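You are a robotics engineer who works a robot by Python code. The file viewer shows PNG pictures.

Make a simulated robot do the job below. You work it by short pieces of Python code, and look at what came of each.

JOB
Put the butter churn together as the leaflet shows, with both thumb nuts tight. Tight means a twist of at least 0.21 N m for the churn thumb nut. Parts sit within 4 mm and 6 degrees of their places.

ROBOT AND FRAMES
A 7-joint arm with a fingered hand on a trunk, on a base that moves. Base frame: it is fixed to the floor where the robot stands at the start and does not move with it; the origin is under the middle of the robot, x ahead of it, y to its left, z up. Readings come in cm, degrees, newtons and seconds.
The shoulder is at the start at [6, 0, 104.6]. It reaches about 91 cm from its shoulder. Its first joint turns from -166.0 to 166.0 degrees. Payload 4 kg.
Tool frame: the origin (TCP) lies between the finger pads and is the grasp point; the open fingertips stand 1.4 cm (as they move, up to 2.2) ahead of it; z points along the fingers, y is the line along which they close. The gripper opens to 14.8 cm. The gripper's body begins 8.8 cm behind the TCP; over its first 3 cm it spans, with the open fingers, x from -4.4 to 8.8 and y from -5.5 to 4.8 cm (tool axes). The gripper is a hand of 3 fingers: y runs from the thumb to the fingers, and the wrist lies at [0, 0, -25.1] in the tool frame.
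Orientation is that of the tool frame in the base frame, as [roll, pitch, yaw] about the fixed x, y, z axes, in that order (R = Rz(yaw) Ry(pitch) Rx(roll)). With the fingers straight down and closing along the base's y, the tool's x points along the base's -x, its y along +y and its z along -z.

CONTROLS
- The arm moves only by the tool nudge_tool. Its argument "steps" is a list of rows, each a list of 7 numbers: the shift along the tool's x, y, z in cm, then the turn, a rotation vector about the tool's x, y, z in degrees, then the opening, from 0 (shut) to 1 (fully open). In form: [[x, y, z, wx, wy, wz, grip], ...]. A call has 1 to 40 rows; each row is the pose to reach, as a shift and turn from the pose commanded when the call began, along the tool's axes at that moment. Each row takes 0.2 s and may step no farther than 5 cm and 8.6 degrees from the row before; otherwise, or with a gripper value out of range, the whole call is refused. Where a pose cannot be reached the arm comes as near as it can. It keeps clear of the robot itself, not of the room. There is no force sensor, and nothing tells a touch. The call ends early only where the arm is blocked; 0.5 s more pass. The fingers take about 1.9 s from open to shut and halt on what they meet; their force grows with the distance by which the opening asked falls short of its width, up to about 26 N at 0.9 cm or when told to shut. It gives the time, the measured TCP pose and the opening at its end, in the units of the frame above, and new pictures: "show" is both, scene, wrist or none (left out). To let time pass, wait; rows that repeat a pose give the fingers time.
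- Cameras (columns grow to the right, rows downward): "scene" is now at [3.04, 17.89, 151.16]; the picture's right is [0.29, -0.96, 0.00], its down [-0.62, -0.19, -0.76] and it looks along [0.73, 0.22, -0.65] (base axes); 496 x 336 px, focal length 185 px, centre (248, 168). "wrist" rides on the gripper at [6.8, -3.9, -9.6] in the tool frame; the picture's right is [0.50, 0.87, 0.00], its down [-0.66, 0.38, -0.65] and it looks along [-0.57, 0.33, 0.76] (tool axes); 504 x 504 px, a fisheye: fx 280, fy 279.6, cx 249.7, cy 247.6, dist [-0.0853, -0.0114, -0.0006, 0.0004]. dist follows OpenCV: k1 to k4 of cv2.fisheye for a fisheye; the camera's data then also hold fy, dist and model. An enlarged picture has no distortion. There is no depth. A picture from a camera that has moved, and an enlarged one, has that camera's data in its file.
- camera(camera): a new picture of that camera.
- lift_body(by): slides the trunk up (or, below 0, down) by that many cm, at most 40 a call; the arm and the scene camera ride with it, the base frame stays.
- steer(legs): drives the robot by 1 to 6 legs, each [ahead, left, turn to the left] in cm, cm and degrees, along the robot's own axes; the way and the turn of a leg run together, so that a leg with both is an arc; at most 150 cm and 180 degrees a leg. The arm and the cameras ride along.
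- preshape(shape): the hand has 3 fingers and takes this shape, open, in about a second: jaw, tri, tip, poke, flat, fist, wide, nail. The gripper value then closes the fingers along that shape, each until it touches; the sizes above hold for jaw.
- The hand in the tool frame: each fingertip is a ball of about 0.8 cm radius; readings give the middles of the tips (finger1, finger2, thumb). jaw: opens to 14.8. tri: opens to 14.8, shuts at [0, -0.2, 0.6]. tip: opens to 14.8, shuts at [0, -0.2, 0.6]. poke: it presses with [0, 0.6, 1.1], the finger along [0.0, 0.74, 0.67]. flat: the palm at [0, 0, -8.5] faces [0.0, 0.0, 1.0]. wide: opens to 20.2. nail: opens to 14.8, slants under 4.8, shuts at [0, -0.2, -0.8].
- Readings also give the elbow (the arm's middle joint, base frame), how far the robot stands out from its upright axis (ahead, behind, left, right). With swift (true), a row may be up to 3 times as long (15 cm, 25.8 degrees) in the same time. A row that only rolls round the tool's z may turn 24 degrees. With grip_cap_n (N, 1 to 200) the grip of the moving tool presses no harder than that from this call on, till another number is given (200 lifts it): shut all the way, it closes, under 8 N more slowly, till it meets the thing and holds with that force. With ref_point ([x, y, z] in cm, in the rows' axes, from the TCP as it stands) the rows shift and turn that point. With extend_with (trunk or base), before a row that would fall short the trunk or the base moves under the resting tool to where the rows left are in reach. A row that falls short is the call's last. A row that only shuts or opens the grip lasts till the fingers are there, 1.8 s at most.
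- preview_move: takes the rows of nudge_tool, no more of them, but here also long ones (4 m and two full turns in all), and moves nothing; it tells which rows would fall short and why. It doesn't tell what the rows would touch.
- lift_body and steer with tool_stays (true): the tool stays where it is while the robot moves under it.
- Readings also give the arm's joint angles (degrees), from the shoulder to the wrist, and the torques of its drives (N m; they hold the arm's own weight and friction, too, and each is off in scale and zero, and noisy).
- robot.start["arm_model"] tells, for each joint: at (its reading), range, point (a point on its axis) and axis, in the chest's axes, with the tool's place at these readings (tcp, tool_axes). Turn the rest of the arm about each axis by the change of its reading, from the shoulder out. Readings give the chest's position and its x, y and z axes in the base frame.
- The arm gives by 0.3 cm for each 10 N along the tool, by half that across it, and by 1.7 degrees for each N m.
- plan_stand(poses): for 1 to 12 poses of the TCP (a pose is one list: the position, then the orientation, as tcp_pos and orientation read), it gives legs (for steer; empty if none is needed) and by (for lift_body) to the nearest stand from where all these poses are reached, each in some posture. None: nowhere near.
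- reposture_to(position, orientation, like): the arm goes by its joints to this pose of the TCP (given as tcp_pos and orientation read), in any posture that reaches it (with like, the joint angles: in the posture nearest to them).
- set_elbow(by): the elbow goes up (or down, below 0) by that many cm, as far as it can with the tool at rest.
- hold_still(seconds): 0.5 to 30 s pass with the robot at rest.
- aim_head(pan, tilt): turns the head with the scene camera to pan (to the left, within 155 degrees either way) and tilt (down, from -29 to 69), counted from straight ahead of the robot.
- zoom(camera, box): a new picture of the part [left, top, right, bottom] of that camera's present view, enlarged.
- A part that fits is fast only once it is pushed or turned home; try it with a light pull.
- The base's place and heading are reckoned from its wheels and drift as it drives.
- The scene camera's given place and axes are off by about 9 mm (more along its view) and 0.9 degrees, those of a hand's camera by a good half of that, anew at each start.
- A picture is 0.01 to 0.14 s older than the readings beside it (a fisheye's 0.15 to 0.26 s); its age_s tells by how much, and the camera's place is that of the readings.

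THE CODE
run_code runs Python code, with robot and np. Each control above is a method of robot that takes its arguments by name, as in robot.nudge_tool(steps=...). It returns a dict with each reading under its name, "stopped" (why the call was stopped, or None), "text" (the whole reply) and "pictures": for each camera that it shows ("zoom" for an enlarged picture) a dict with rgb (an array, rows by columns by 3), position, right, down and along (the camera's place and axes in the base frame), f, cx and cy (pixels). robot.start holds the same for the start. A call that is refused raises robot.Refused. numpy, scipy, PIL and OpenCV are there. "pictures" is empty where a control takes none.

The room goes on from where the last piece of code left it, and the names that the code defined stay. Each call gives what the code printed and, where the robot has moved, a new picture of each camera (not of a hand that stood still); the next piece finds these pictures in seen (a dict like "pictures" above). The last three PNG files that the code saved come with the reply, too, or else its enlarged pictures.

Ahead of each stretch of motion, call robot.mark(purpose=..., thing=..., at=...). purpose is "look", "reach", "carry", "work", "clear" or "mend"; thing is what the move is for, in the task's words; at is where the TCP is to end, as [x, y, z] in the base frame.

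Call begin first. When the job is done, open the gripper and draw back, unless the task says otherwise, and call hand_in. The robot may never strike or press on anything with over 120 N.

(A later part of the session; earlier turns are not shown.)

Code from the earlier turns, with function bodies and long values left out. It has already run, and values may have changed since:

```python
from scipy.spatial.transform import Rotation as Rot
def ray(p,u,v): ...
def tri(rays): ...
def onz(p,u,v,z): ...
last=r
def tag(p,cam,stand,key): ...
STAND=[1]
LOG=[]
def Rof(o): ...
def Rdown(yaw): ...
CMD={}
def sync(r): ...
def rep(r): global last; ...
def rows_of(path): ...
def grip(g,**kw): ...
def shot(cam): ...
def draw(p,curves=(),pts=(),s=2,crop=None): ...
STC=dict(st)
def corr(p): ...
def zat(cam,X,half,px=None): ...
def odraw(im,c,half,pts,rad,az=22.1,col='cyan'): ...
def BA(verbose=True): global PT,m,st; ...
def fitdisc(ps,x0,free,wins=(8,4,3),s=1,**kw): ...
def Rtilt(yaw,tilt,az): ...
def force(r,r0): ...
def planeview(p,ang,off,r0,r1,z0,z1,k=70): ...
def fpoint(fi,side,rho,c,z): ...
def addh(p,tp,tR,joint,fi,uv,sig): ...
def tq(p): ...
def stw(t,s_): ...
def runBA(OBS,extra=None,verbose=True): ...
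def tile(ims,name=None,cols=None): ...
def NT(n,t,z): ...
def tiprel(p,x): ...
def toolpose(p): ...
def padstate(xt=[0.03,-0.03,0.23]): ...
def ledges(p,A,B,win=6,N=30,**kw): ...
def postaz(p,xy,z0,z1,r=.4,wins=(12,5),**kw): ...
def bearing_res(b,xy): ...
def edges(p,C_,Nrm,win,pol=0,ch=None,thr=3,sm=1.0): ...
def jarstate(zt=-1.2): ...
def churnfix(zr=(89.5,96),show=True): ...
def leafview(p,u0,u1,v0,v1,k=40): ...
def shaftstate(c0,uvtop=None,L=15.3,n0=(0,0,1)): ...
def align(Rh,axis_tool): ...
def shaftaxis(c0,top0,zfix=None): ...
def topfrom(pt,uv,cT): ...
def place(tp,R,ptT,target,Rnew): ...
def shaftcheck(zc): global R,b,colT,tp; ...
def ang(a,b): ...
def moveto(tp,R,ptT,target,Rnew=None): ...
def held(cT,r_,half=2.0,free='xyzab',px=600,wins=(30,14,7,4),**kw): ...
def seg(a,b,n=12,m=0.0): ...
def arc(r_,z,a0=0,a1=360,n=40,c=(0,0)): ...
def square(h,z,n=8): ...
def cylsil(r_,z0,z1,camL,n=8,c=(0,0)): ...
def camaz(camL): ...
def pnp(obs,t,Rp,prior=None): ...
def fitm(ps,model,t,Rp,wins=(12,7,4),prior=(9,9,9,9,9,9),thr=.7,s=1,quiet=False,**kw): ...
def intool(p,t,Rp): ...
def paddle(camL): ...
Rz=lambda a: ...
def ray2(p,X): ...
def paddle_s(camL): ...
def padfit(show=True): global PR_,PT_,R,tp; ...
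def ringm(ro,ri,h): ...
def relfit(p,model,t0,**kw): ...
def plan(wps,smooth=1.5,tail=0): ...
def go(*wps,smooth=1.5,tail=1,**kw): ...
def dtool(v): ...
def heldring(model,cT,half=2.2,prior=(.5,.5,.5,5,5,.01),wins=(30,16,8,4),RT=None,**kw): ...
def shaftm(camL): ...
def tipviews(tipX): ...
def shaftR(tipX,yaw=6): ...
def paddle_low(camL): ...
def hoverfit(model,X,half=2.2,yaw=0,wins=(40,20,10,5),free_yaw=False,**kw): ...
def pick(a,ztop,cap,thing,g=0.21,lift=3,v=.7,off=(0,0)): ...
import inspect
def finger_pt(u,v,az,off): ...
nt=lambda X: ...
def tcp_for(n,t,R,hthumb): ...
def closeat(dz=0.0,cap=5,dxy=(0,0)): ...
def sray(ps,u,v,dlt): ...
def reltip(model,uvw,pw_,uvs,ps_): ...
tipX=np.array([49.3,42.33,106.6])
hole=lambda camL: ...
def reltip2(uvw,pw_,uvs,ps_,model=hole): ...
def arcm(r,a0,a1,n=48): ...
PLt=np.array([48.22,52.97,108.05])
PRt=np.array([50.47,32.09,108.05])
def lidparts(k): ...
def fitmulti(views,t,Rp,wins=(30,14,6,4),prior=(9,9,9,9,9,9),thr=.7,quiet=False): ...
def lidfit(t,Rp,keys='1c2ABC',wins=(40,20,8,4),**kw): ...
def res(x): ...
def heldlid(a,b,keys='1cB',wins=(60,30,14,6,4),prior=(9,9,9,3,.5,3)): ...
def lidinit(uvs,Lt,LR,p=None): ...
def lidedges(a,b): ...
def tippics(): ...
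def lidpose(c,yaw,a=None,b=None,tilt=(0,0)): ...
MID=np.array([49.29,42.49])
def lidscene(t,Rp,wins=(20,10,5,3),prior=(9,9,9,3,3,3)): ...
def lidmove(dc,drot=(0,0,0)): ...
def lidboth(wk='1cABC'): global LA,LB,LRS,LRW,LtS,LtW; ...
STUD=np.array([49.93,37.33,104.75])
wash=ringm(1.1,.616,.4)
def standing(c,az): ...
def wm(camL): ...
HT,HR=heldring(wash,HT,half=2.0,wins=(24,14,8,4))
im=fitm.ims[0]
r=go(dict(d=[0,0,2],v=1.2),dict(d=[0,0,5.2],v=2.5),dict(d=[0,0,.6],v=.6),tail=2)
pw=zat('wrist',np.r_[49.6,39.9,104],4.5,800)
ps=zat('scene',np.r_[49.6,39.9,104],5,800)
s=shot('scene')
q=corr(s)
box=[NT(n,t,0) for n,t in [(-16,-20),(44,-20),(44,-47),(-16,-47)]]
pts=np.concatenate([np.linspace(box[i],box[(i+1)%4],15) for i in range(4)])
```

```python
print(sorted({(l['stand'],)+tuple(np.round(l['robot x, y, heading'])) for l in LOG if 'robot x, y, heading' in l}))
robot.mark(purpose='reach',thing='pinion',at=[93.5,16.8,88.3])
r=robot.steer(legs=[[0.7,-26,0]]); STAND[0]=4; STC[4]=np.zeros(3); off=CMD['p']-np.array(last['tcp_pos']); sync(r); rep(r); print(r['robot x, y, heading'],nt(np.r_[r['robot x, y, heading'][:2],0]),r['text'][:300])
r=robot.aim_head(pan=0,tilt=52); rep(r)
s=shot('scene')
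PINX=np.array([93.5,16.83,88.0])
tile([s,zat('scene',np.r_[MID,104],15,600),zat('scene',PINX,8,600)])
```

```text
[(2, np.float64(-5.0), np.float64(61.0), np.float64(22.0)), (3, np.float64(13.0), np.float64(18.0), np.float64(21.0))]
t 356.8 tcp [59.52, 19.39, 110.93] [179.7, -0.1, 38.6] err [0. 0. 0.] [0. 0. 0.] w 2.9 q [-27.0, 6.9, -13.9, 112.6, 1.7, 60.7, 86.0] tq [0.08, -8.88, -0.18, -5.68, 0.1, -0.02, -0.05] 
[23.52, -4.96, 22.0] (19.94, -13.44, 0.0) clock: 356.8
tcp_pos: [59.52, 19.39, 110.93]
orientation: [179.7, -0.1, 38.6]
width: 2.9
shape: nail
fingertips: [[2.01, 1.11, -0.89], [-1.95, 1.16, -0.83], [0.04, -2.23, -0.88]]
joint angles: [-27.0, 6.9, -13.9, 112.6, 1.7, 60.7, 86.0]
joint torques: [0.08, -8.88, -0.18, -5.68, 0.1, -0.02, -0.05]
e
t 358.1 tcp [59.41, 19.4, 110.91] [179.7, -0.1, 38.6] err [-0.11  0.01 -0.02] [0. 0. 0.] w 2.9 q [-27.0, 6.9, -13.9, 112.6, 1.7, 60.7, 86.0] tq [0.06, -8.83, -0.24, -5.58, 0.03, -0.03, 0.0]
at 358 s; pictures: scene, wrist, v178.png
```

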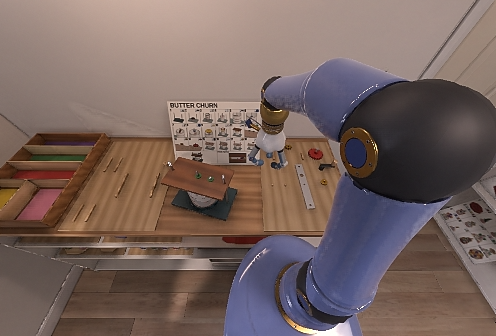

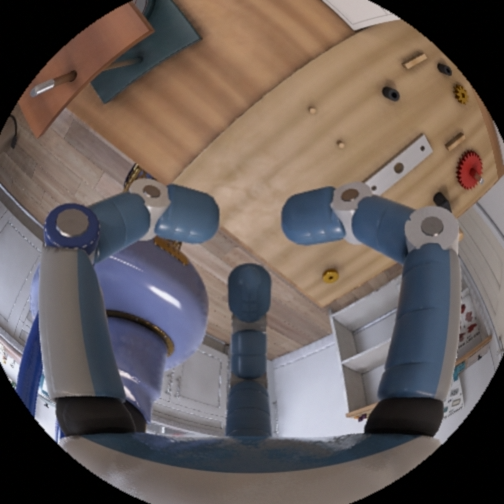

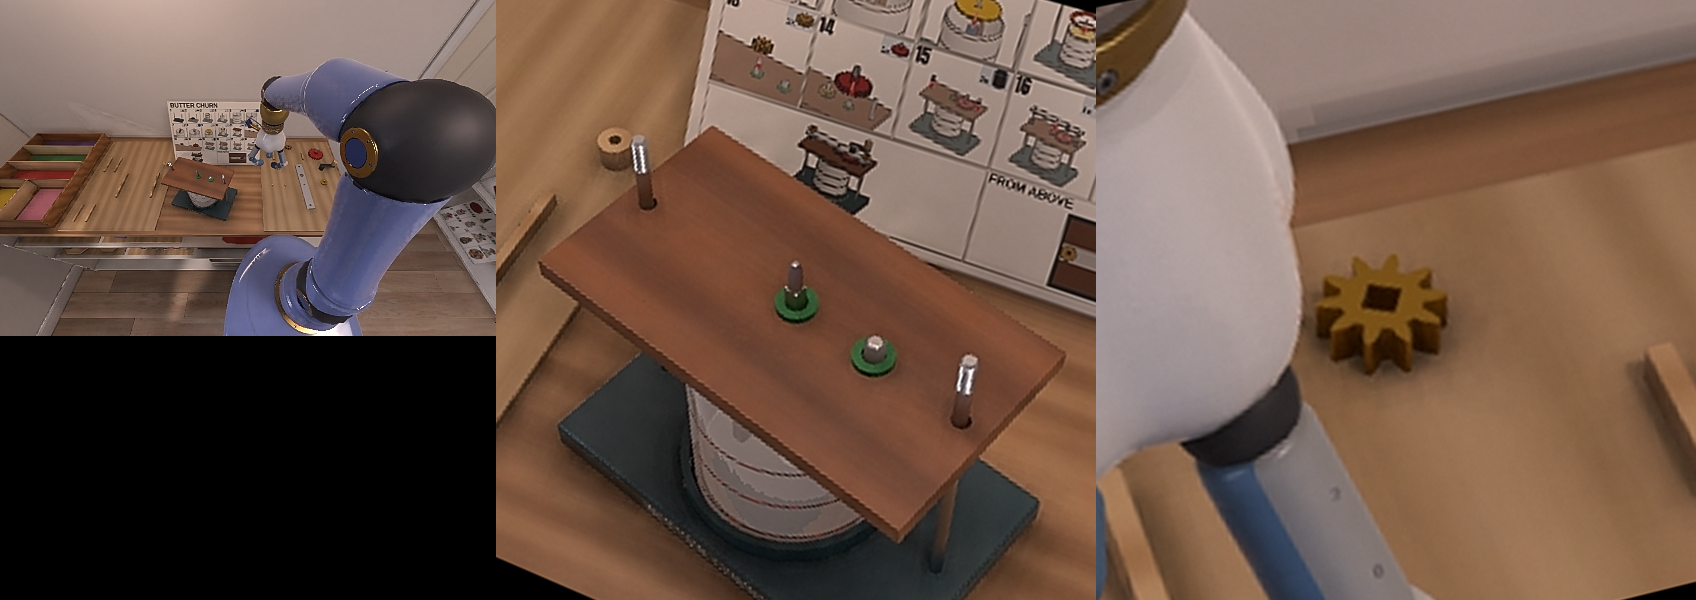

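```python
V3={k:zat('scene',X,2.0,450) for k,X in (('L',PLt),('S',tipX-[0,0,.7]),('T',STUD-[0,0,.5]),('R',PRt))}
wR=zat('wrist',PRt,2.0,450)
GEARX=np.array([94.15,2.38,89.5]); CRX=NT(79,-33,88.5)
tile(list(V3.values())+[wR,zat('wrist',PINX,3,450),zat('wrist',GEARX,5,450),zat('scene',GEARX,5,450)],cols=4)
tile([zat('scene',CRX,6,700),zat('wrist',CRX,6,700)])
```

```text
at 358 s; pictures: v179.png, v180.png
```

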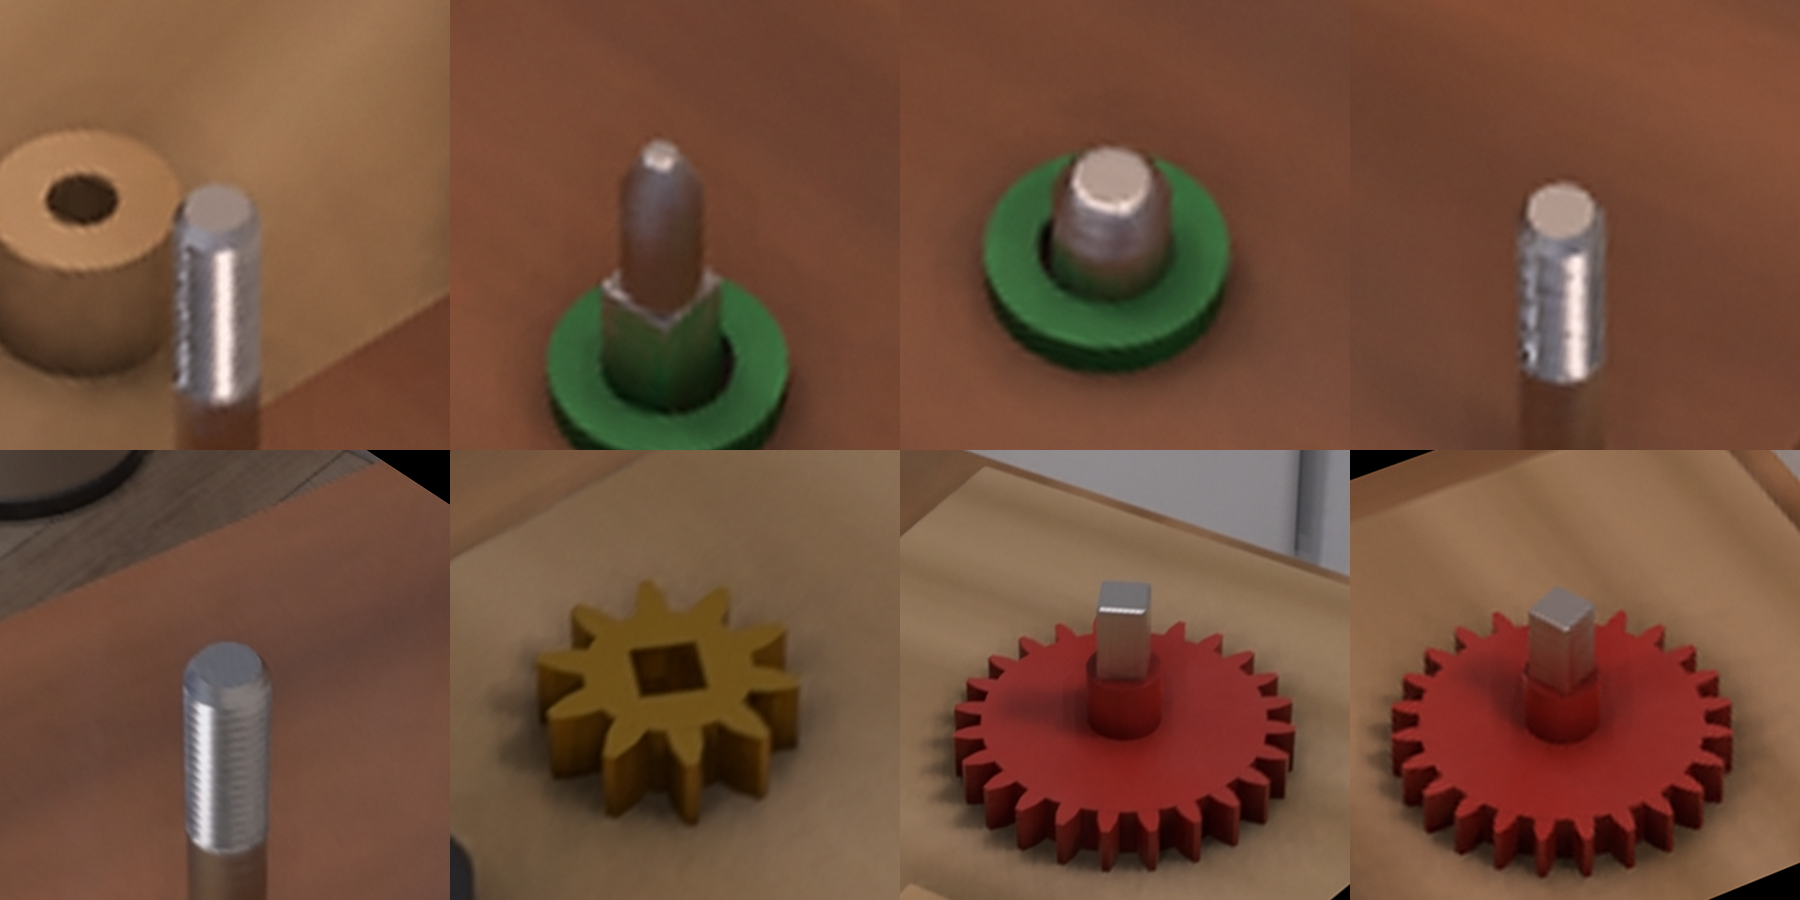

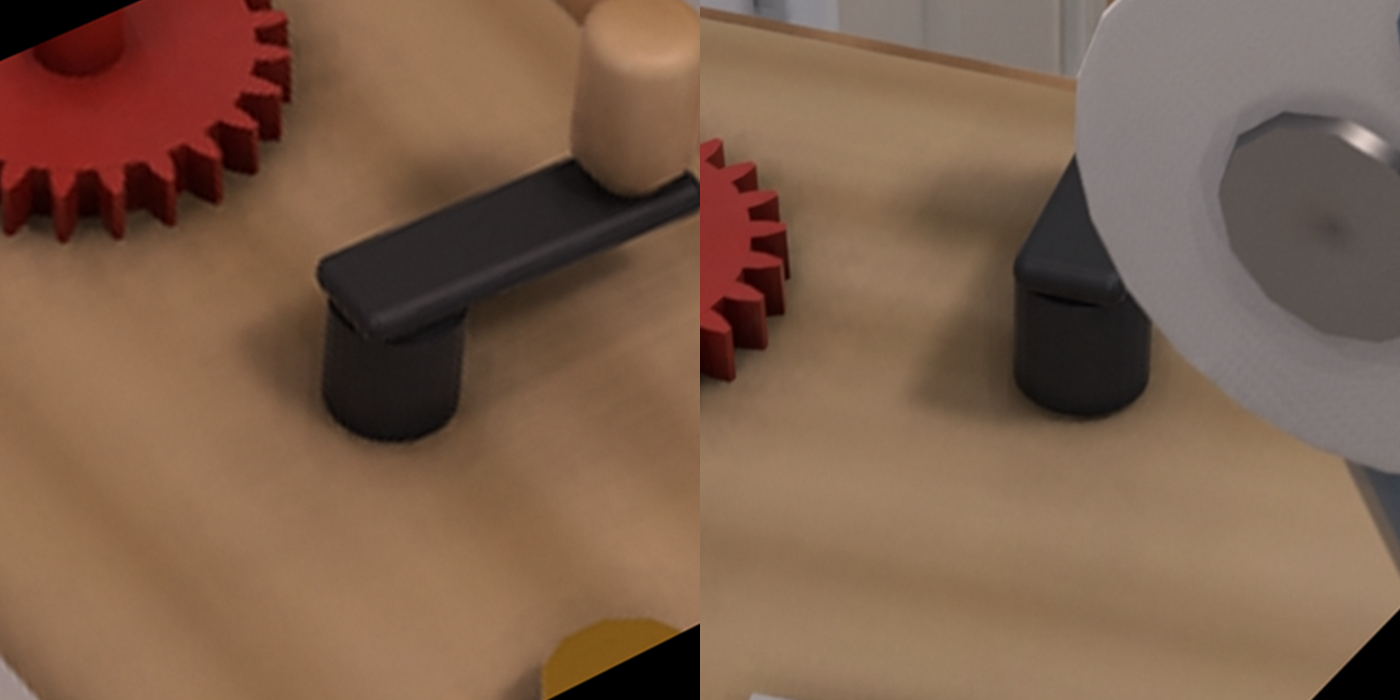

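```python
UV3={'L':((217,209),108.08),'S':((210,153),106.58),'T':((210,178),104.75),'R':((211,211),108.08)}
Q4={k:onz(corr(V3[k]),*UV3[k][0],UV3[k][1]) for k in UV3}; print(Q4, np.linalg.norm(Q4['L']-Q4['R']))
print('R wrist',onz(corr(wR),227,216,108.14), tri([ray(corr(wR),227,216),ray(corr(V3['R']),211,211)]))
pp=zat('wrist',PINX,3,450); q=corr(pp)
sq=np.array([onz(q,*uv,88.05) for uv in [(179,199),(250,192),(258,239),(188,247)]]); c=sq.mean(0); print(c,np.linalg.norm(sq-np.roll(sq,1,0),axis=1))
print('square corner az',np.degrees(np.arctan2(*(sq-c)[:,1::-1].T))%360)
te=np.array([onz(q,*uv,88.05) for uv in [(198,130),(276,137),(336,174),(349,238),(320,284),(237,315),(157,301),(97,264),(88,207),(122,155)]])
print('teeth az',np.degrees(np.arctan2(*(te-c)[:,1::-1].T))%360,np.hypot(*(te-c)[:,:2].T))
```

```text
{'L': array([ 48.26,  53.14, 108.08]), 'S': array([ 49.38,  42.61, 106.58]), 'T': array([ 49.95,  37.52, 104.75]), 'R': array([ 50.5 ,  32.26, 108.08])} 21.003295367773983
R wrist [ 50.47  32.12 108.14] (array([ 50.45,  32.18, 108.14]), [0.054328995490431214, 0.05432899549041993])
[93.57 16.89 88.05] [0.91 0.96 0.9  0.94]
square corner az [ 37.87 304.4  217.74 125.68]
teeth az [352.87 317.35 282.1  241.83 211.21 171.18 135.54 101.12  66.01  30.29] [1.75 1.77 1.8  1.76 1.79 1.78 1.71 1.81 1.76 1.8 ]
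at 358 s; pictures: 1191_zoom.png
```

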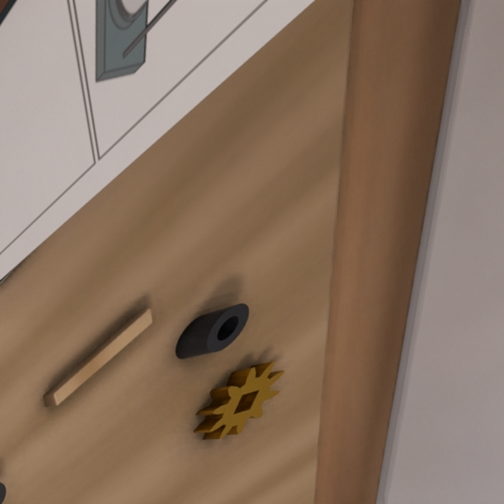

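```python
PINX=np.array([93.57,16.87,88.05]); PINYAW=-8.0
def pinion(camL):
    M=[square(.46,0)] if False else []
    P=np.array([(1,1),(-1,1),(-1,-1),(1,-1)])*.46
    for i in range(4): M.append(seg((*P[i],0),(*P[(i+1)%4],0),8,.15))
    return M
robot.mark(purpose='reach',thing='pinion',at=[93.6,16.9,88.1])
r=robot.preshape(shape='tri'); CMD['g']=1.0; rep(r)
Rp=Rtilt(130.3,5,197)
ph=PINX-Rp.apply([0,0,2.7])
wps=[dict(p=[76,17,106],R=Rdown(85),g=.6,v=4,w=8),dict(p=ph+[-1.5,-.3,4.5],R=Rp,g=.32,v=4,w=8),dict(p=ph+[0,0,.8],v=1.6),dict(p=ph,v=.5)]
pv=robot.preview_move(steps=rows_of(plan(wps+[dict(d=[0,0,-2.8])]))); print(pv['text'])
if 'every row is in reach' in pv['text']:
    r=go(*wps); print(r['fingertips'])
    pw=zat('wrist',PINX,2.6,700)
    tile([pw,zat('scene',PINX+[0,0,2],7,700)])
```

```text
t 359.0 tcp [59.41, 19.39, 110.91] [179.7, -0.1, 38.6] err [-0.11  0.   -0.02] [0. 0. 0.] w 14.05 q [-27.0, 6.9, -13.9, 112.6, 1.7, 60.7, 86.0] tq [0.03, -9.0, -0.13, -5.67, 0.04, -0.03, -0.01] 
every row is in reach
fingertips at the last pose, as now bent (base frame): [[91.8, 24.9, 87.6], [100.9, 14.2, 88.1], [87.0, 11.6, 86.9]]
t 363.0 tcp [93.37, 16.72, 90.85] [175.5, 1.9, 130.2] err [ 0.03 -0.08  0.11] [-0.    0.12 -0.02] w 4.8 q [5.6, 72.2, 0.9, 36.1, -0.8, 66.9, -23.2] tq [0.12, -21.45, 0.2, -5.83, 0.04, -0.12, -0.03] 
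[[2.75, 1.59, 0.47], [-2.69, 1.6, 0.59], [0.0, -3.23, 0.58]]
at 363 s; pictures: scene, wrist, v181.png
```

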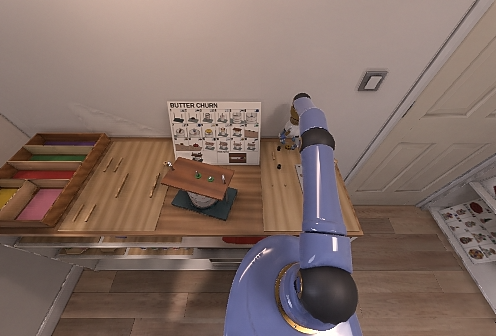

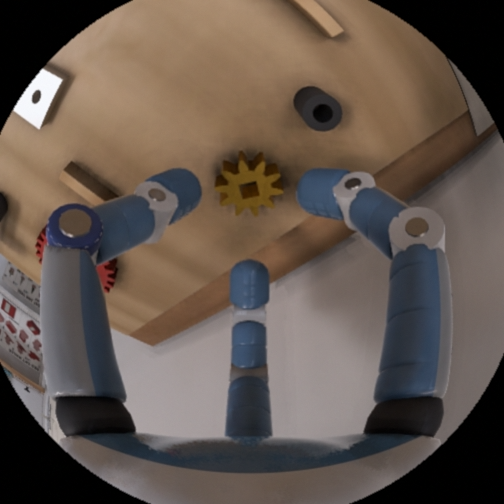

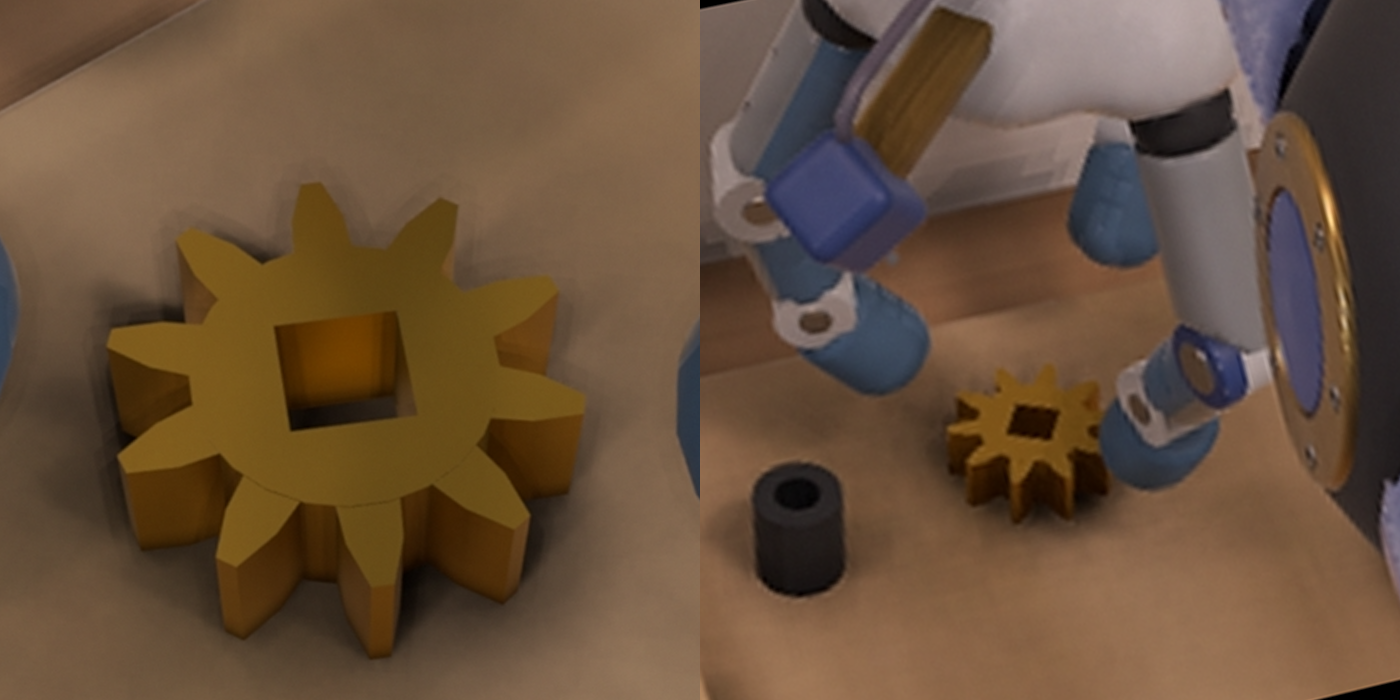

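```python
ps=zat('scene',PINX+[0,0,2],7,700); q=corr(pw)
X,e=tri([ray(q,345,370),ray(corr(ps),335,421)]); print(X,e)
uvS=np.array([(275,326),(397,310),(418,415),(290,431)]); uvT=np.array([(313,183),(450,201),(555,285),(585,404),(523,521),(381,585),(227,561),(120,463),(110,338),(183,233)])
for z in (X[2],):
    sq=np.array([onz(q,*uv,z) for uv in uvS]); c=sq.mean(0); te=np.array([onz(q,*uv,z) for uv in uvT])
    print(c,np.linalg.norm(sq-np.roll(sq,1,0),axis=1),np.degrees(np.arctan2(*(sq-c)[:,1::-1].T))%90,np.degrees(np.arctan2(*(te-c)[:,1::-1].T))%36,np.hypot(*(te-c)[:,:2].T))
    for i,uv in ((5,(380,657)),(6,(232,634)),(4,(511,597))):
        o,d=ray(q,*uv); k=((te[i]-o)[:2]@d[:2])/(d[:2]@d[:2]); print('h',z-(o+k*d)[2])
def gearm(N,rt,wt,rm,wm_,sq=None,skip=()):
    def M(camL):
        out=[]
        for k in range(N):
            R_=Rz(360/N*k)
            for s_ in (1,-1):
                a_,b_=seg((rm,s_*wm_,0),(rt,s_*wt,0),3,.15); out.append((R_.apply(a_),R_.apply(b_)))
            a_,b_=seg((rt,-wt,0),(rt,wt,0),1,.5); out.append((R_.apply(a_),R_.apply(b_)))
        if sq: out+=square(sq,0,8)
        return out
    return M
pinion=gearm(10,1.8,.085,1.5,.22,.465)
t,Rw=fitm(pw,pinion,c,Rz(-8),prior=(1,1,1,.01,.01,5),wins=(10,6,4)); a,b=intool(pw,t,Rw); print(a)
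tile(fitm.ims)
```

```text
[93.01 17.08 88.62] [0.04358593478301176, 0.043585934783014334]
[93.05 17.04 88.62] [0.88 0.88 0.9  0.89] [38.56 38.95 38.52 38.27] [29.36 29.59 28.77 29.39 29.72 29.15 29.84 29.48 30.01 29.99] [1.69 1.69 1.69 1.69 1.7  1.7  1.7  1.71 1.69 1.69]
h 1.1166719083226582
h 1.1088007071132182
h 1.13539990358872
pos [93.036, 17.043, 88.631] rpy [-0.    0.   -8.92] n 76 med 1.5 sd [0.04 0.01 0.06 0.01 0.01 0.23]
[ 0.52 -0.35  2.27]
at 363 s; pictures: v182.png
```

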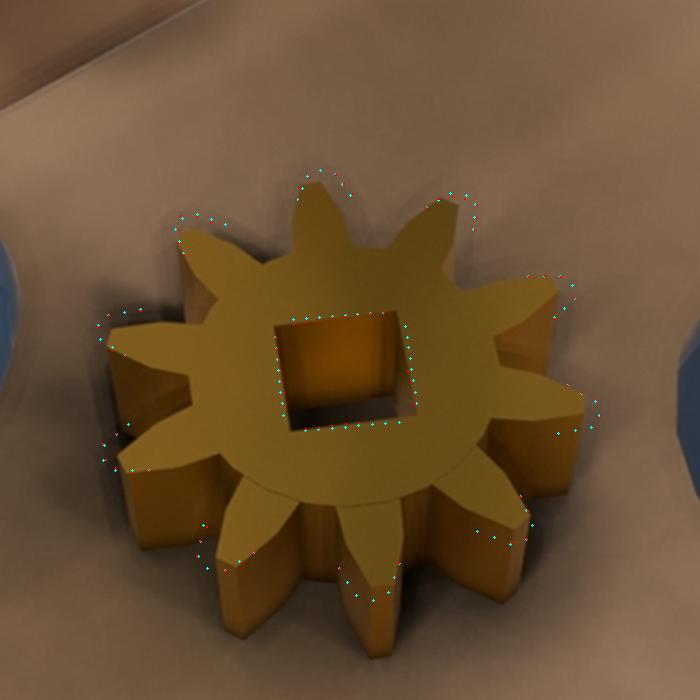

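```python
pinion=gearm(10,1.77,.075,1.5,.195,.463)
c=onz(q,345,370,88.1)
t,Rw=fitm(pw,pinion,c,Rz(-6.5),prior=(1,1,1,.01,.01,5),wins=(10,6,3)); a,b=intool(pw,t,Rw); print(a); im=fitm.ims[0]
tp,Rt=toolpose(pw); r0=last
Rn=Rz(1.4)*Rt
p2,Rc=place(tp,Rt,np.array([0,0,.08]),t,Rn); p1=p2+[0,0,1.5]
print([round(float((t+Rn.apply(np.array([2.3*np.cos(x),2.3*np.sin(x),.6])-[0,0,.08]))[2]-t[2]),2) for x in np.radians([30,150,270])])
r=go(dict(p=p1,R=Rc,g=.29,v=.6),dict(p=p2,v=.45),smooth=1); print(force(r,r0),r['fingertips'])
pw=zat('wrist',t,2.6,700)
t,Rw=fitm(pw,pinion,t,Rw,prior=(1,1,.05,.01,.01,.5),wins=(40,24,14),quiet=True)
t,Rw=fitm(pw,pinion,t,Rw,prior=(1,1,1,.01,.01,5),wins=(10,6,3)); a,b=intool(pw,t,Rw); print(a)
tile([im,fitm.ims[0]])
```

```text
pos [93.377, 16.963, 88.097] rpy [ 0.  -0.  -6.3] n 101 med 0.56 sd [0.03 0.01 0.05 0.01 0.01 0.18]
[ 0.26 -0.19  2.82]
[-0.49, -0.36, -0.7]
t 364.9 tcp [93.12, 17.02, 88.57] [175.6, 1.8, 131.7] err [-0.14  0.07  0.59] [0.   0.26 0.07] w 4.23 q [5.4, 74.2, 1.1, 36.3, -1.1, 64.9, -24.2] tq [-0.33, -18.27, 0.25, -5.3, 0.11, -0.29, 0.01] 
[-1.04 -0.68  4.24] [[2.46, 1.52, 0.58], [-2.49, 1.42, 0.51], [0.05, -2.95, 0.62]]
pos [93.471, 17.023, 88.163] rpy [ 0.   -0.   -6.32] n 100 med 0.55 sd [0.03 0.01 0.04 0.01 0.01 0.2 ]
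[-0.05  0.19  0.35]
at 365 s; pictures: scene, wrist, v183.png
```

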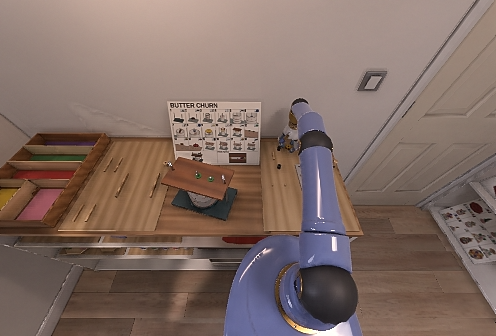

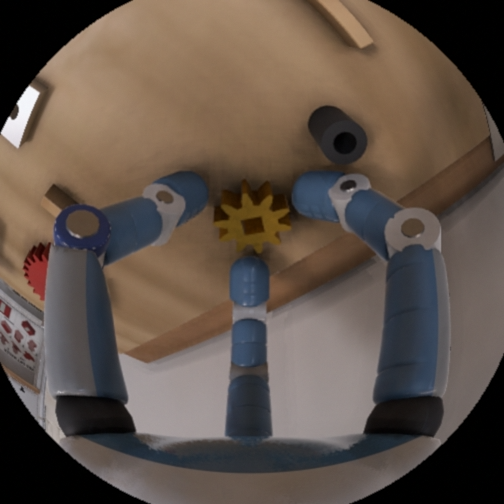

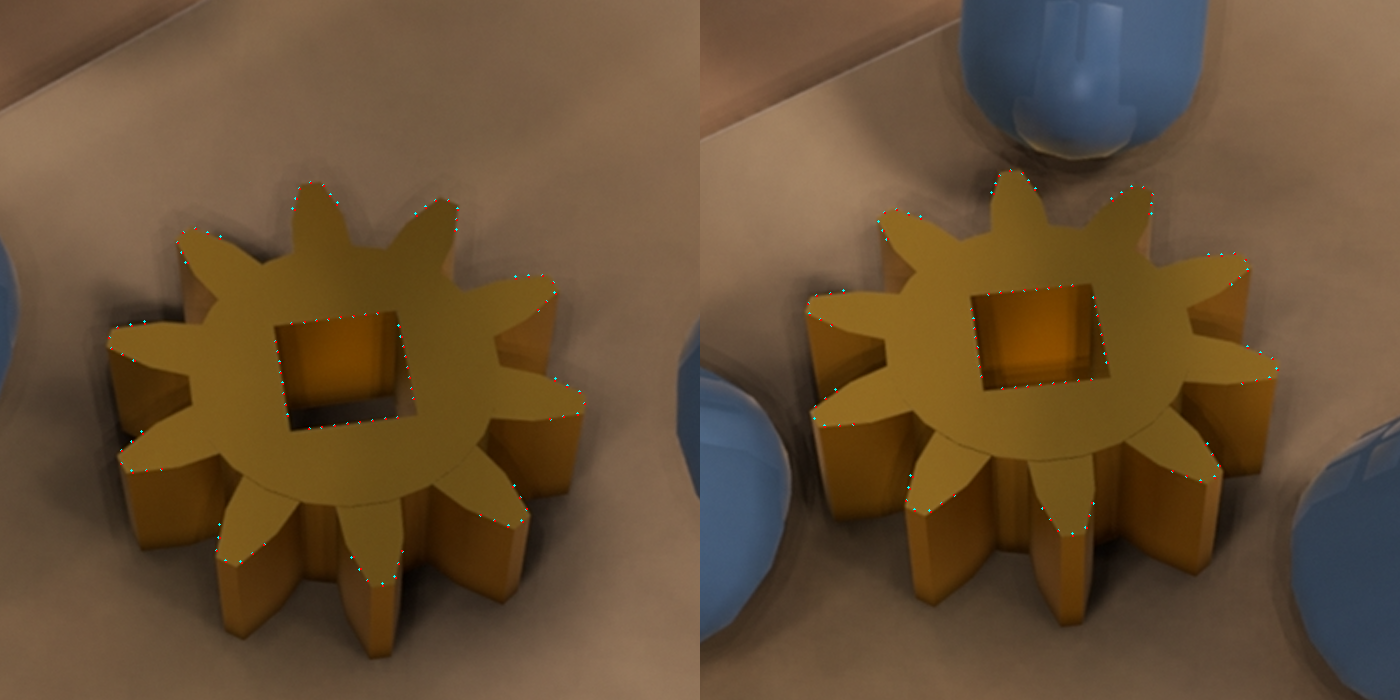

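```python
tp,Rt=toolpose(pw); r1=last
Rn=Rdown(131.7)
# commanded pose without the contact's 0.5 cm of spring
tgt=t-Rn.apply([0,0,.16]); Rc=(Rn*Rt.inv())*CMD['R']; pc=tgt+(CMD['p']-tp)*[1,1,0]+[0,0,-0.12]
print(CMD['p'],tp,pc)
pv=robot.preview_move(steps=rows_of(plan([dict(p=pc,R=Rc,w=2)]))); print(pv['text'])
if 'every row is in reach' in pv['text']:
    r=go(dict(p=pc,R=Rc,w=2),smooth=.8); print(force(r,r0),r['fingertips'])
    pw=zat('wrist',t,2.6,700)
    t,Rw=fitm(pw,pinion,t,Rw,prior=(1,1,.05,.01,.01,.5),wins=(40,24,14),quiet=True)
    t,Rw=fitm(pw,pinion,t,Rw,prior=(1,1,1,.01,.01,5),wins=(10,6,3)); a,b=intool(pw,t,Rw); print(a)
    tile([fitm.ims[0]])
```

```text
[93.26 16.95 87.98] [93.27 16.93 88.5 ] [93.46 17.05 88.2 ]
every row is in reach
fingertips at the last pose, as now bent (base frame): [[92.8, 20.0, 87.8], [96.1, 16.2, 87.8], [91.2, 15.2, 87.8]]
t 366.2 tcp [93.03, 16.93, 88.35] [178.7, 0.5, 131.6] err [-0.43 -0.12  0.15] [ 0.4  -0.96 -0.15] w 4.29 q [5.2, 84.7, 1.1, 14.9, -1.0, 79.1, -24.4] tq [0.26, -20.84, 0.17, -6.1, 0.01, -0.08, -0.04] 
[0.03 0.15 0.18] [[2.46, 1.52, 0.58], [-2.49, 1.42, 0.51], [-0.06, -3.02, 0.55]]
pos [93.355, 16.965, 88.188] rpy [ 0.    0.   -6.16] n 100 med 0.42 sd [0.03 0.01 0.04 0.01 0.01 0.19]
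[-0.11  0.1   0.22]
at 366 s; pictures: scene, wrist, v184.png
```

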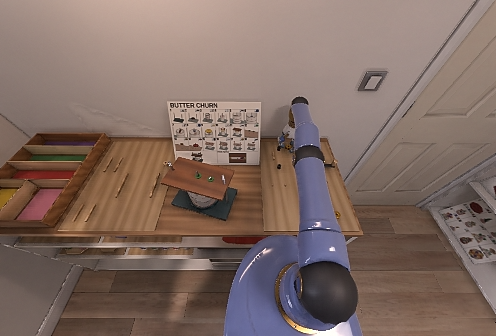

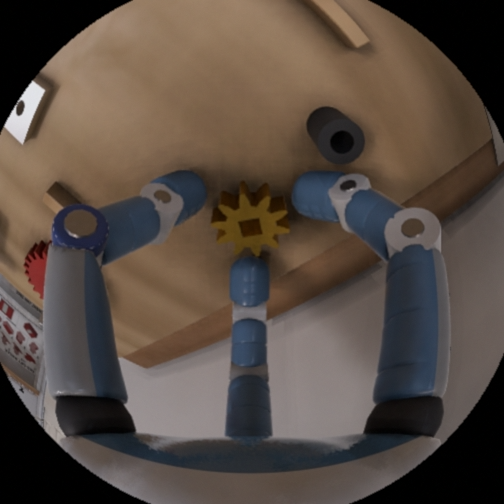

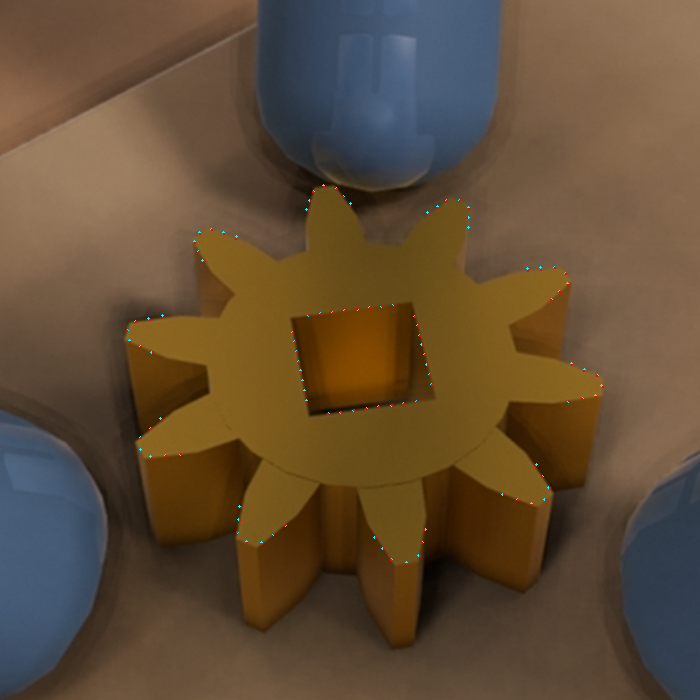

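```python
def closeat(dz=0.0,cap=5,dxy=(0,0),extra=1):
    rows=[[dxy[0],dxy[1],dz,0,0,0,float(CMD['g'])]]+[[dxy[0],dxy[1],dz,0,0,0,0.0]]*(1+extra)
    r=robot.nudge_tool(steps=rows,grip_cap_n=cap)
    CMD['p']=CMD['p']+CMD['R'].apply([dxy[0],dxy[1],dz]); CMD['g']=0.0; rep(r); print('tips',r['fingertips']); return r
def heldpart(model,a,b,half=2.6,px=700,w1=(40,24,14),w2=(10,6,3),pr=(.5,.5,.5,4,4,6),yaw1=5):
    X=np.array(last['tcp_pos'])+Rof(last['orientation']).apply(a); p=zat('wrist',X,half,px); tp,R=toolpose(p)
    t,Rw=fitm(p,model,tp+R.apply(a),R*b,prior=(1,1,.05,.01,.01,yaw1),wins=w1,quiet=True)
    t,Rw=fitm(p,model,t,Rw,prior=pr,wins=w2); a,b=intool(p,t,Rw); heldpart.p=p
    print('in tool',a.round(3).tolist(),'axis',np.degrees(b.apply([0,0,1.])[:2]),'yaw in tool',round(float(np.degrees(np.arctan2(*b.apply([1,0,0])[1::-1]))),2)); return a,b,t,Rw
r=closeat(0.1,4,(-0.08,0.08))
HT,HR,t,Rw=heldpart(pinion,np.array([0,0,.12]),b); ims=list(fitm.ims)
if HT[2]<.3 and r['width']<3.4:
    robot.mark(purpose='carry',thing='pinion',at=[49.4,42.6,104.9])
    r=go(dict(d=[0,0,1.2],v=.5),dict(d=[-1.0,-.3,2.3],v=.9)); print(r['fingertips'])
    HT,HR,t,Rw=heldpart(pinion,HT,HR); ims+=fitm.ims
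tile(ims)
```

```text
t 367.7 tcp [93.17, 16.94, 88.27] [178.8, 0.5, 131.7] err [-0.4  -0.1   0.17] [ 0.33 -0.89 -0.05] w 3.04 q [5.3, 85.3, 1.2, 13.7, -1.0, 79.7, -24.5] tq [0.1, -20.76, 0.15, -5.58, 0.05, -0.06, -0.03] 
tips [[1.98, 1.08, 0.59], [-1.88, 1.04, 0.56], [-0.02, -2.31, 0.54]]
pos [93.326, 16.729, 88.182] rpy [-0.11 -0.36 -4.55] n 93 med 0.48 sd [0.04 0.01 0.06 0.57 0.62 0.29]
in tool [-0.142, 0.099, 0.119] axis [-0.09  1.07] yaw in tool 136.24
t 369.7 tcp [92.08, 16.76, 91.78] [178.9, 0.5, 131.7] err [-0.49  0.02  0.18] [ 0.27 -0.81 -0.05] w 3.11 q [5.3, 72.6, 0.8, 33.5, -0.7, 72.7, -24.4] tq [0.11, -21.69, 0.09, -6.22, 0.02, -0.02, 0.0] 
[[2.1, 1.09, 0.6], [-1.9, 1.1, 0.69], [-0.02, -2.31, 0.54]]
pos [92.393, 16.624, 91.618] rpy [-0.72 -0.33 -2.55] n 89 med 0.56 sd [0.04 0.01 0.05 0.58 0.63 0.3 ]
in tool [-0.127, 0.152, 0.156] axis [0.35 1.44] yaw in tool 134.19
at 370 s; pictures: scene, wrist, v185.png
```

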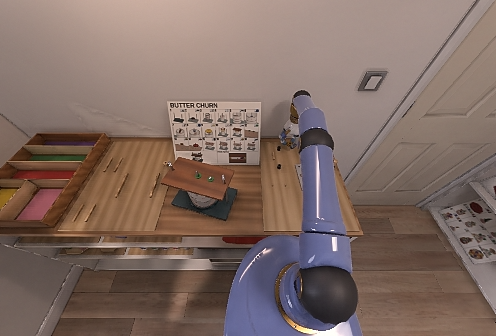

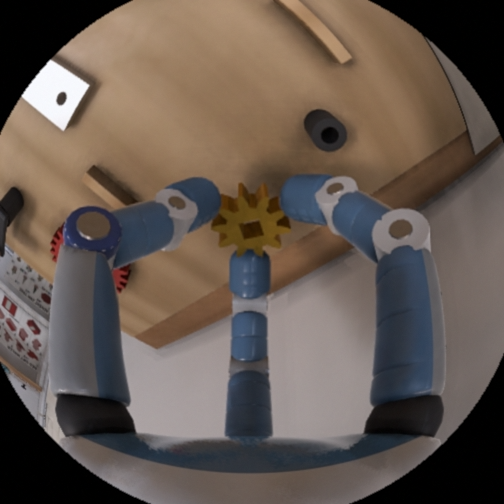

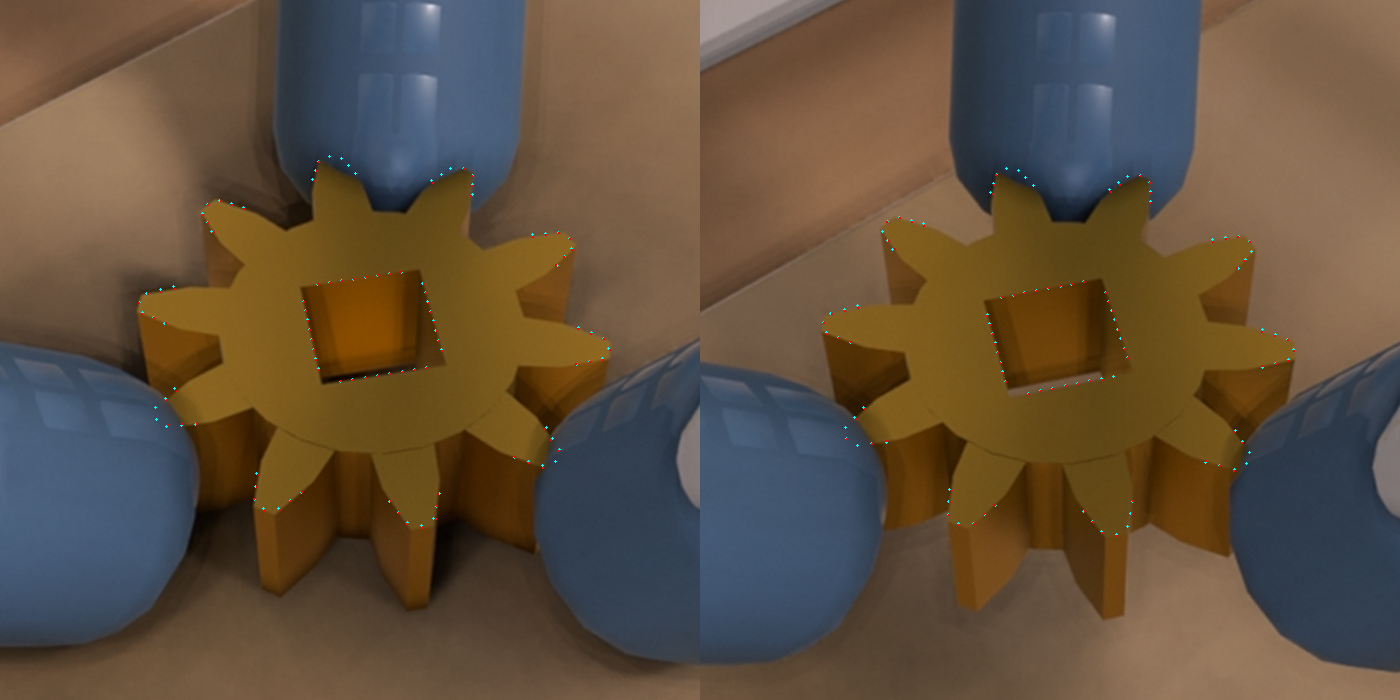

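```python
TIP4=np.array([49.38,42.56,106.6])
def partpose(c,yaw,a=None,b=None):
    a=HT if a is None else a; b=HR if b is None else b
    Rt=Rz(yaw)*b.inv(); return dict(p=np.array(c,float)-Rt.apply(a),R=Rt)
BIAS=Rot.from_rotvec(np.radians([-0.1,0.4,0]))
wf=partpose(TIP4+[0.06,0,2.9],-83.5); wf['R']=BIAS*wf['R']
wps=[dict(p=NT(82,-19,99),R=Rdown(120),v=3.3),dict(p=NT(71,-5,109),R=Rdown(90),v=3.8),dict(p=NT(64.5,13,112.8),R=Rdown(60),v=3.8),dict(p=wf['p']+[0,0,1.6],R=wf['R'],v=2.5),wf|dict(v=.5)]
pv=robot.preview_move(steps=rows_of(plan(wps))); print(pv['text'])
if 'every row is in reach' in pv['text']:
    r=go(*wps); print(r['fingertips'])
    HT,HR,t,Rw=heldpart(pinion,HT,HR); im=fitm.ims[0].resize((600,600))
    pw=zat('wrist',TIP4-[0,0,1.6],2.2,600); ps=zat('scene',TIP4+[0,0,.6],4,600)
    tile([im,pw,ps])
```

```text
every row is in reach
fingertips at the last pose, as now bent (base frame): [[50.9, 43.5, 108.8], [48.4, 40.3, 108.7], [46.9, 44.0, 108.7]]
t 374.8 tcp [48.7, 42.69, 109.35] [178.5, -0.9, 50.6] err [-0.7  -0.07 -0.3 ] [ 0.49 -0.8  -0.09] w 3.18 q [-47.9, 26.3, -3.5, 87.7, -0.1, 65.6, 106.4] tq [-0.14, -14.02, -0.26, -6.24, -0.01, -0.04, 0.01] 
[[1.96, 1.09, 0.41], [-1.84, 1.14, 0.66], [-0.02, -2.31, 0.54]]
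pos [48.501, 42.212, 109.005] rpy [  4.69   3.84 -81.59] n 77 med 0.65 sd [0.01 0.05 0.07 0.65 0.71 0.45]
in tool [-0.309, 0.135, 0.374] axis [-5.18  1.26] yaw in tool 132.31
at 375 s; pictures: scene, wrist, v186.png
```

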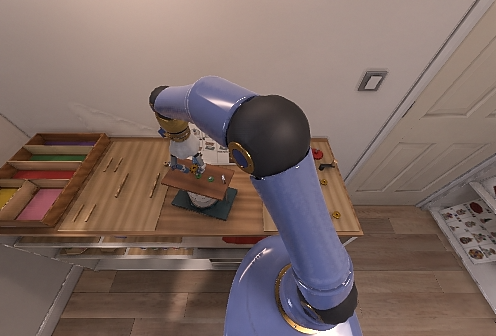

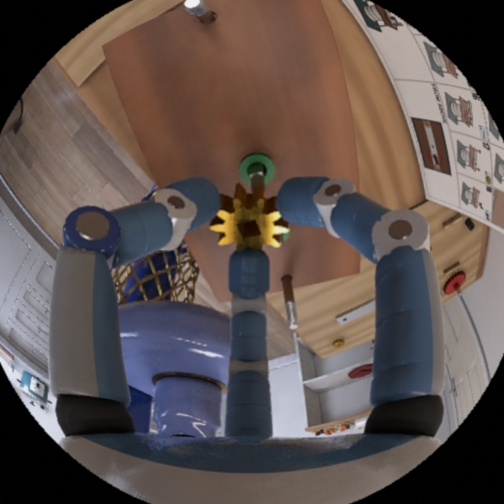

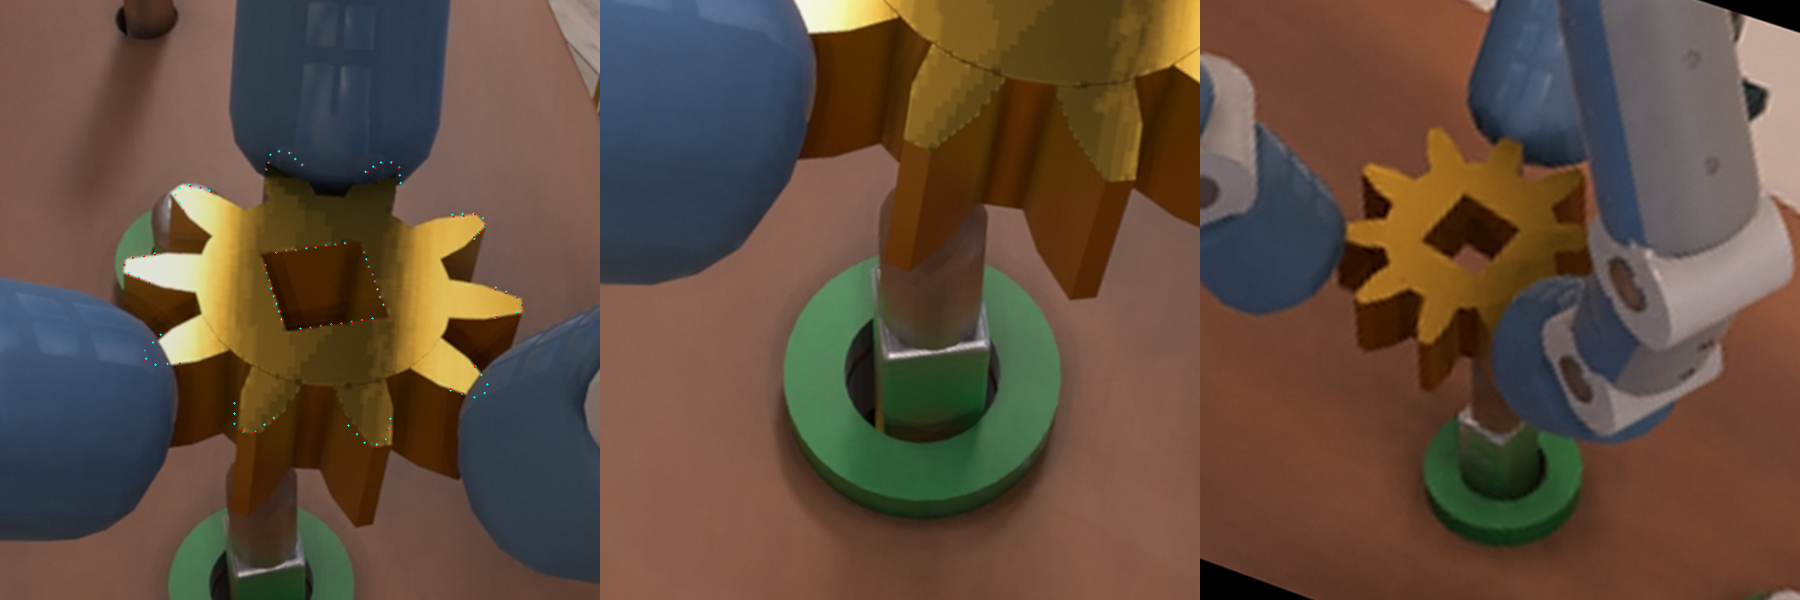

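```python
tp,Rt=toolpose(pw); Hc=tp+Rt.apply(HT); q=corr(pw)
cs=[onz(q,*uv,104.7) for uv in ((285,353),(392,342),(274,270))]
SHw=(cs[1]+cs[2])/2; e1=cs[1]-cs[0]; print('wrist shoulder',SHw,'side',np.linalg.norm(e1),'yaw',np.degrees(np.arctan2(e1[1],e1[0]))%90)
o,d=ray(corr(ps),271.3,233.5); dlt=(Hc-o)-((Hc-o)@d)*d; print('scene offset',dlt)
o,d=sray(ps,300,440,dlt); cn=np.array([np.cos(np.radians(231.5)),np.sin(np.radians(231.5)),0])*.53
SH,e=tri([ray(q,333,306),(o-cn,d)]); print('tri',SH,e)
tw,_=fitm(pw,lambda c:[arc(1.1,0,camaz(c)-120,camaz(c)+120,40)],SHw+[0,0,-1.15],Rz(0),prior=(1,1,1,.01,.01,.01),wins=(24,12,4))
print('held',Hc,'bottom',tp+Rt.apply(HT+HR.apply([0,0,-1.17])))
```

```text
wrist shoulder [ 49.13  42.46 104.7 ] side 0.7982617573693128 yaw 6.378786456092513
scene offset [-0.21 -0.17 -0.23]
tri [ 49.13  42.42 104.62] [0.007926154090512833, 0.007926154090511145]
pos [49.203, 42.468, 103.576] rpy [ 0. -0.  0.] n 40 med 0.22 sd [0.01 0.03 0.07 0.01 0.01 0.01]
held [ 48.5   42.21 109.01] bottom [ 48.58  42.3  107.84]
at 375 s; pictures: none, as the robot has not moved
```

```python
bot=HT+HR.apply([0,0,-1.17])
Rn=Rz(-83.6)*HR.inv()
p1,Rc=place(tp,Rt,bot,[49.13,42.44,107.05],Rn); p2,_=place(tp,Rt,bot,[49.13,42.44,105.15],Rn)
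r0=last
r=go(dict(p=p1,R=Rc,v=.5,w=3.5),dict(p=p2,v=.45),smooth=.7,tail=0,grip_cap_n=3); print(force(r,r0),r['fingertips'],r['width'])
HT,HR,t,Rw=heldpart(pinion,HT,HR); im=fitm.ims[0].resize((600,600))
ps=zat('scene',TIP4+[0,0,-1],3.5,600)
tile([im,ps])
```

```text
t 376.7 tcp [49.48, 43.09, 106.65] [178.8, 5.3, 48.7] err [-0.59  0.08 -0.28] [ 0.34 -0.73 -0.12] w 3.14 q [-45.8, 33.3, -3.3, 81.7, 2.3, 70.5, 105.5] tq [0.04, -15.8, -0.21, -5.69, 0.04, 0.02, -0.01] 
[ 0.31  0.4  -1.18] [[2.0, 1.07, 0.57], [-2.09, 1.06, 0.53], [-0.02, -2.31, 0.54]] 3.14
pos [49.519, 42.564, 106.161] rpy [ -0.26  -0.37 -82.8 ] n 90 med 0.51 sd [0.01 0.05 0.05 0.58 0.52 0.32]
in tool [-0.273, 0.138, 0.367] axis [-4.9   1.06] yaw in tool 131.44
at 377 s; pictures: scene, wrist, v187.png
```

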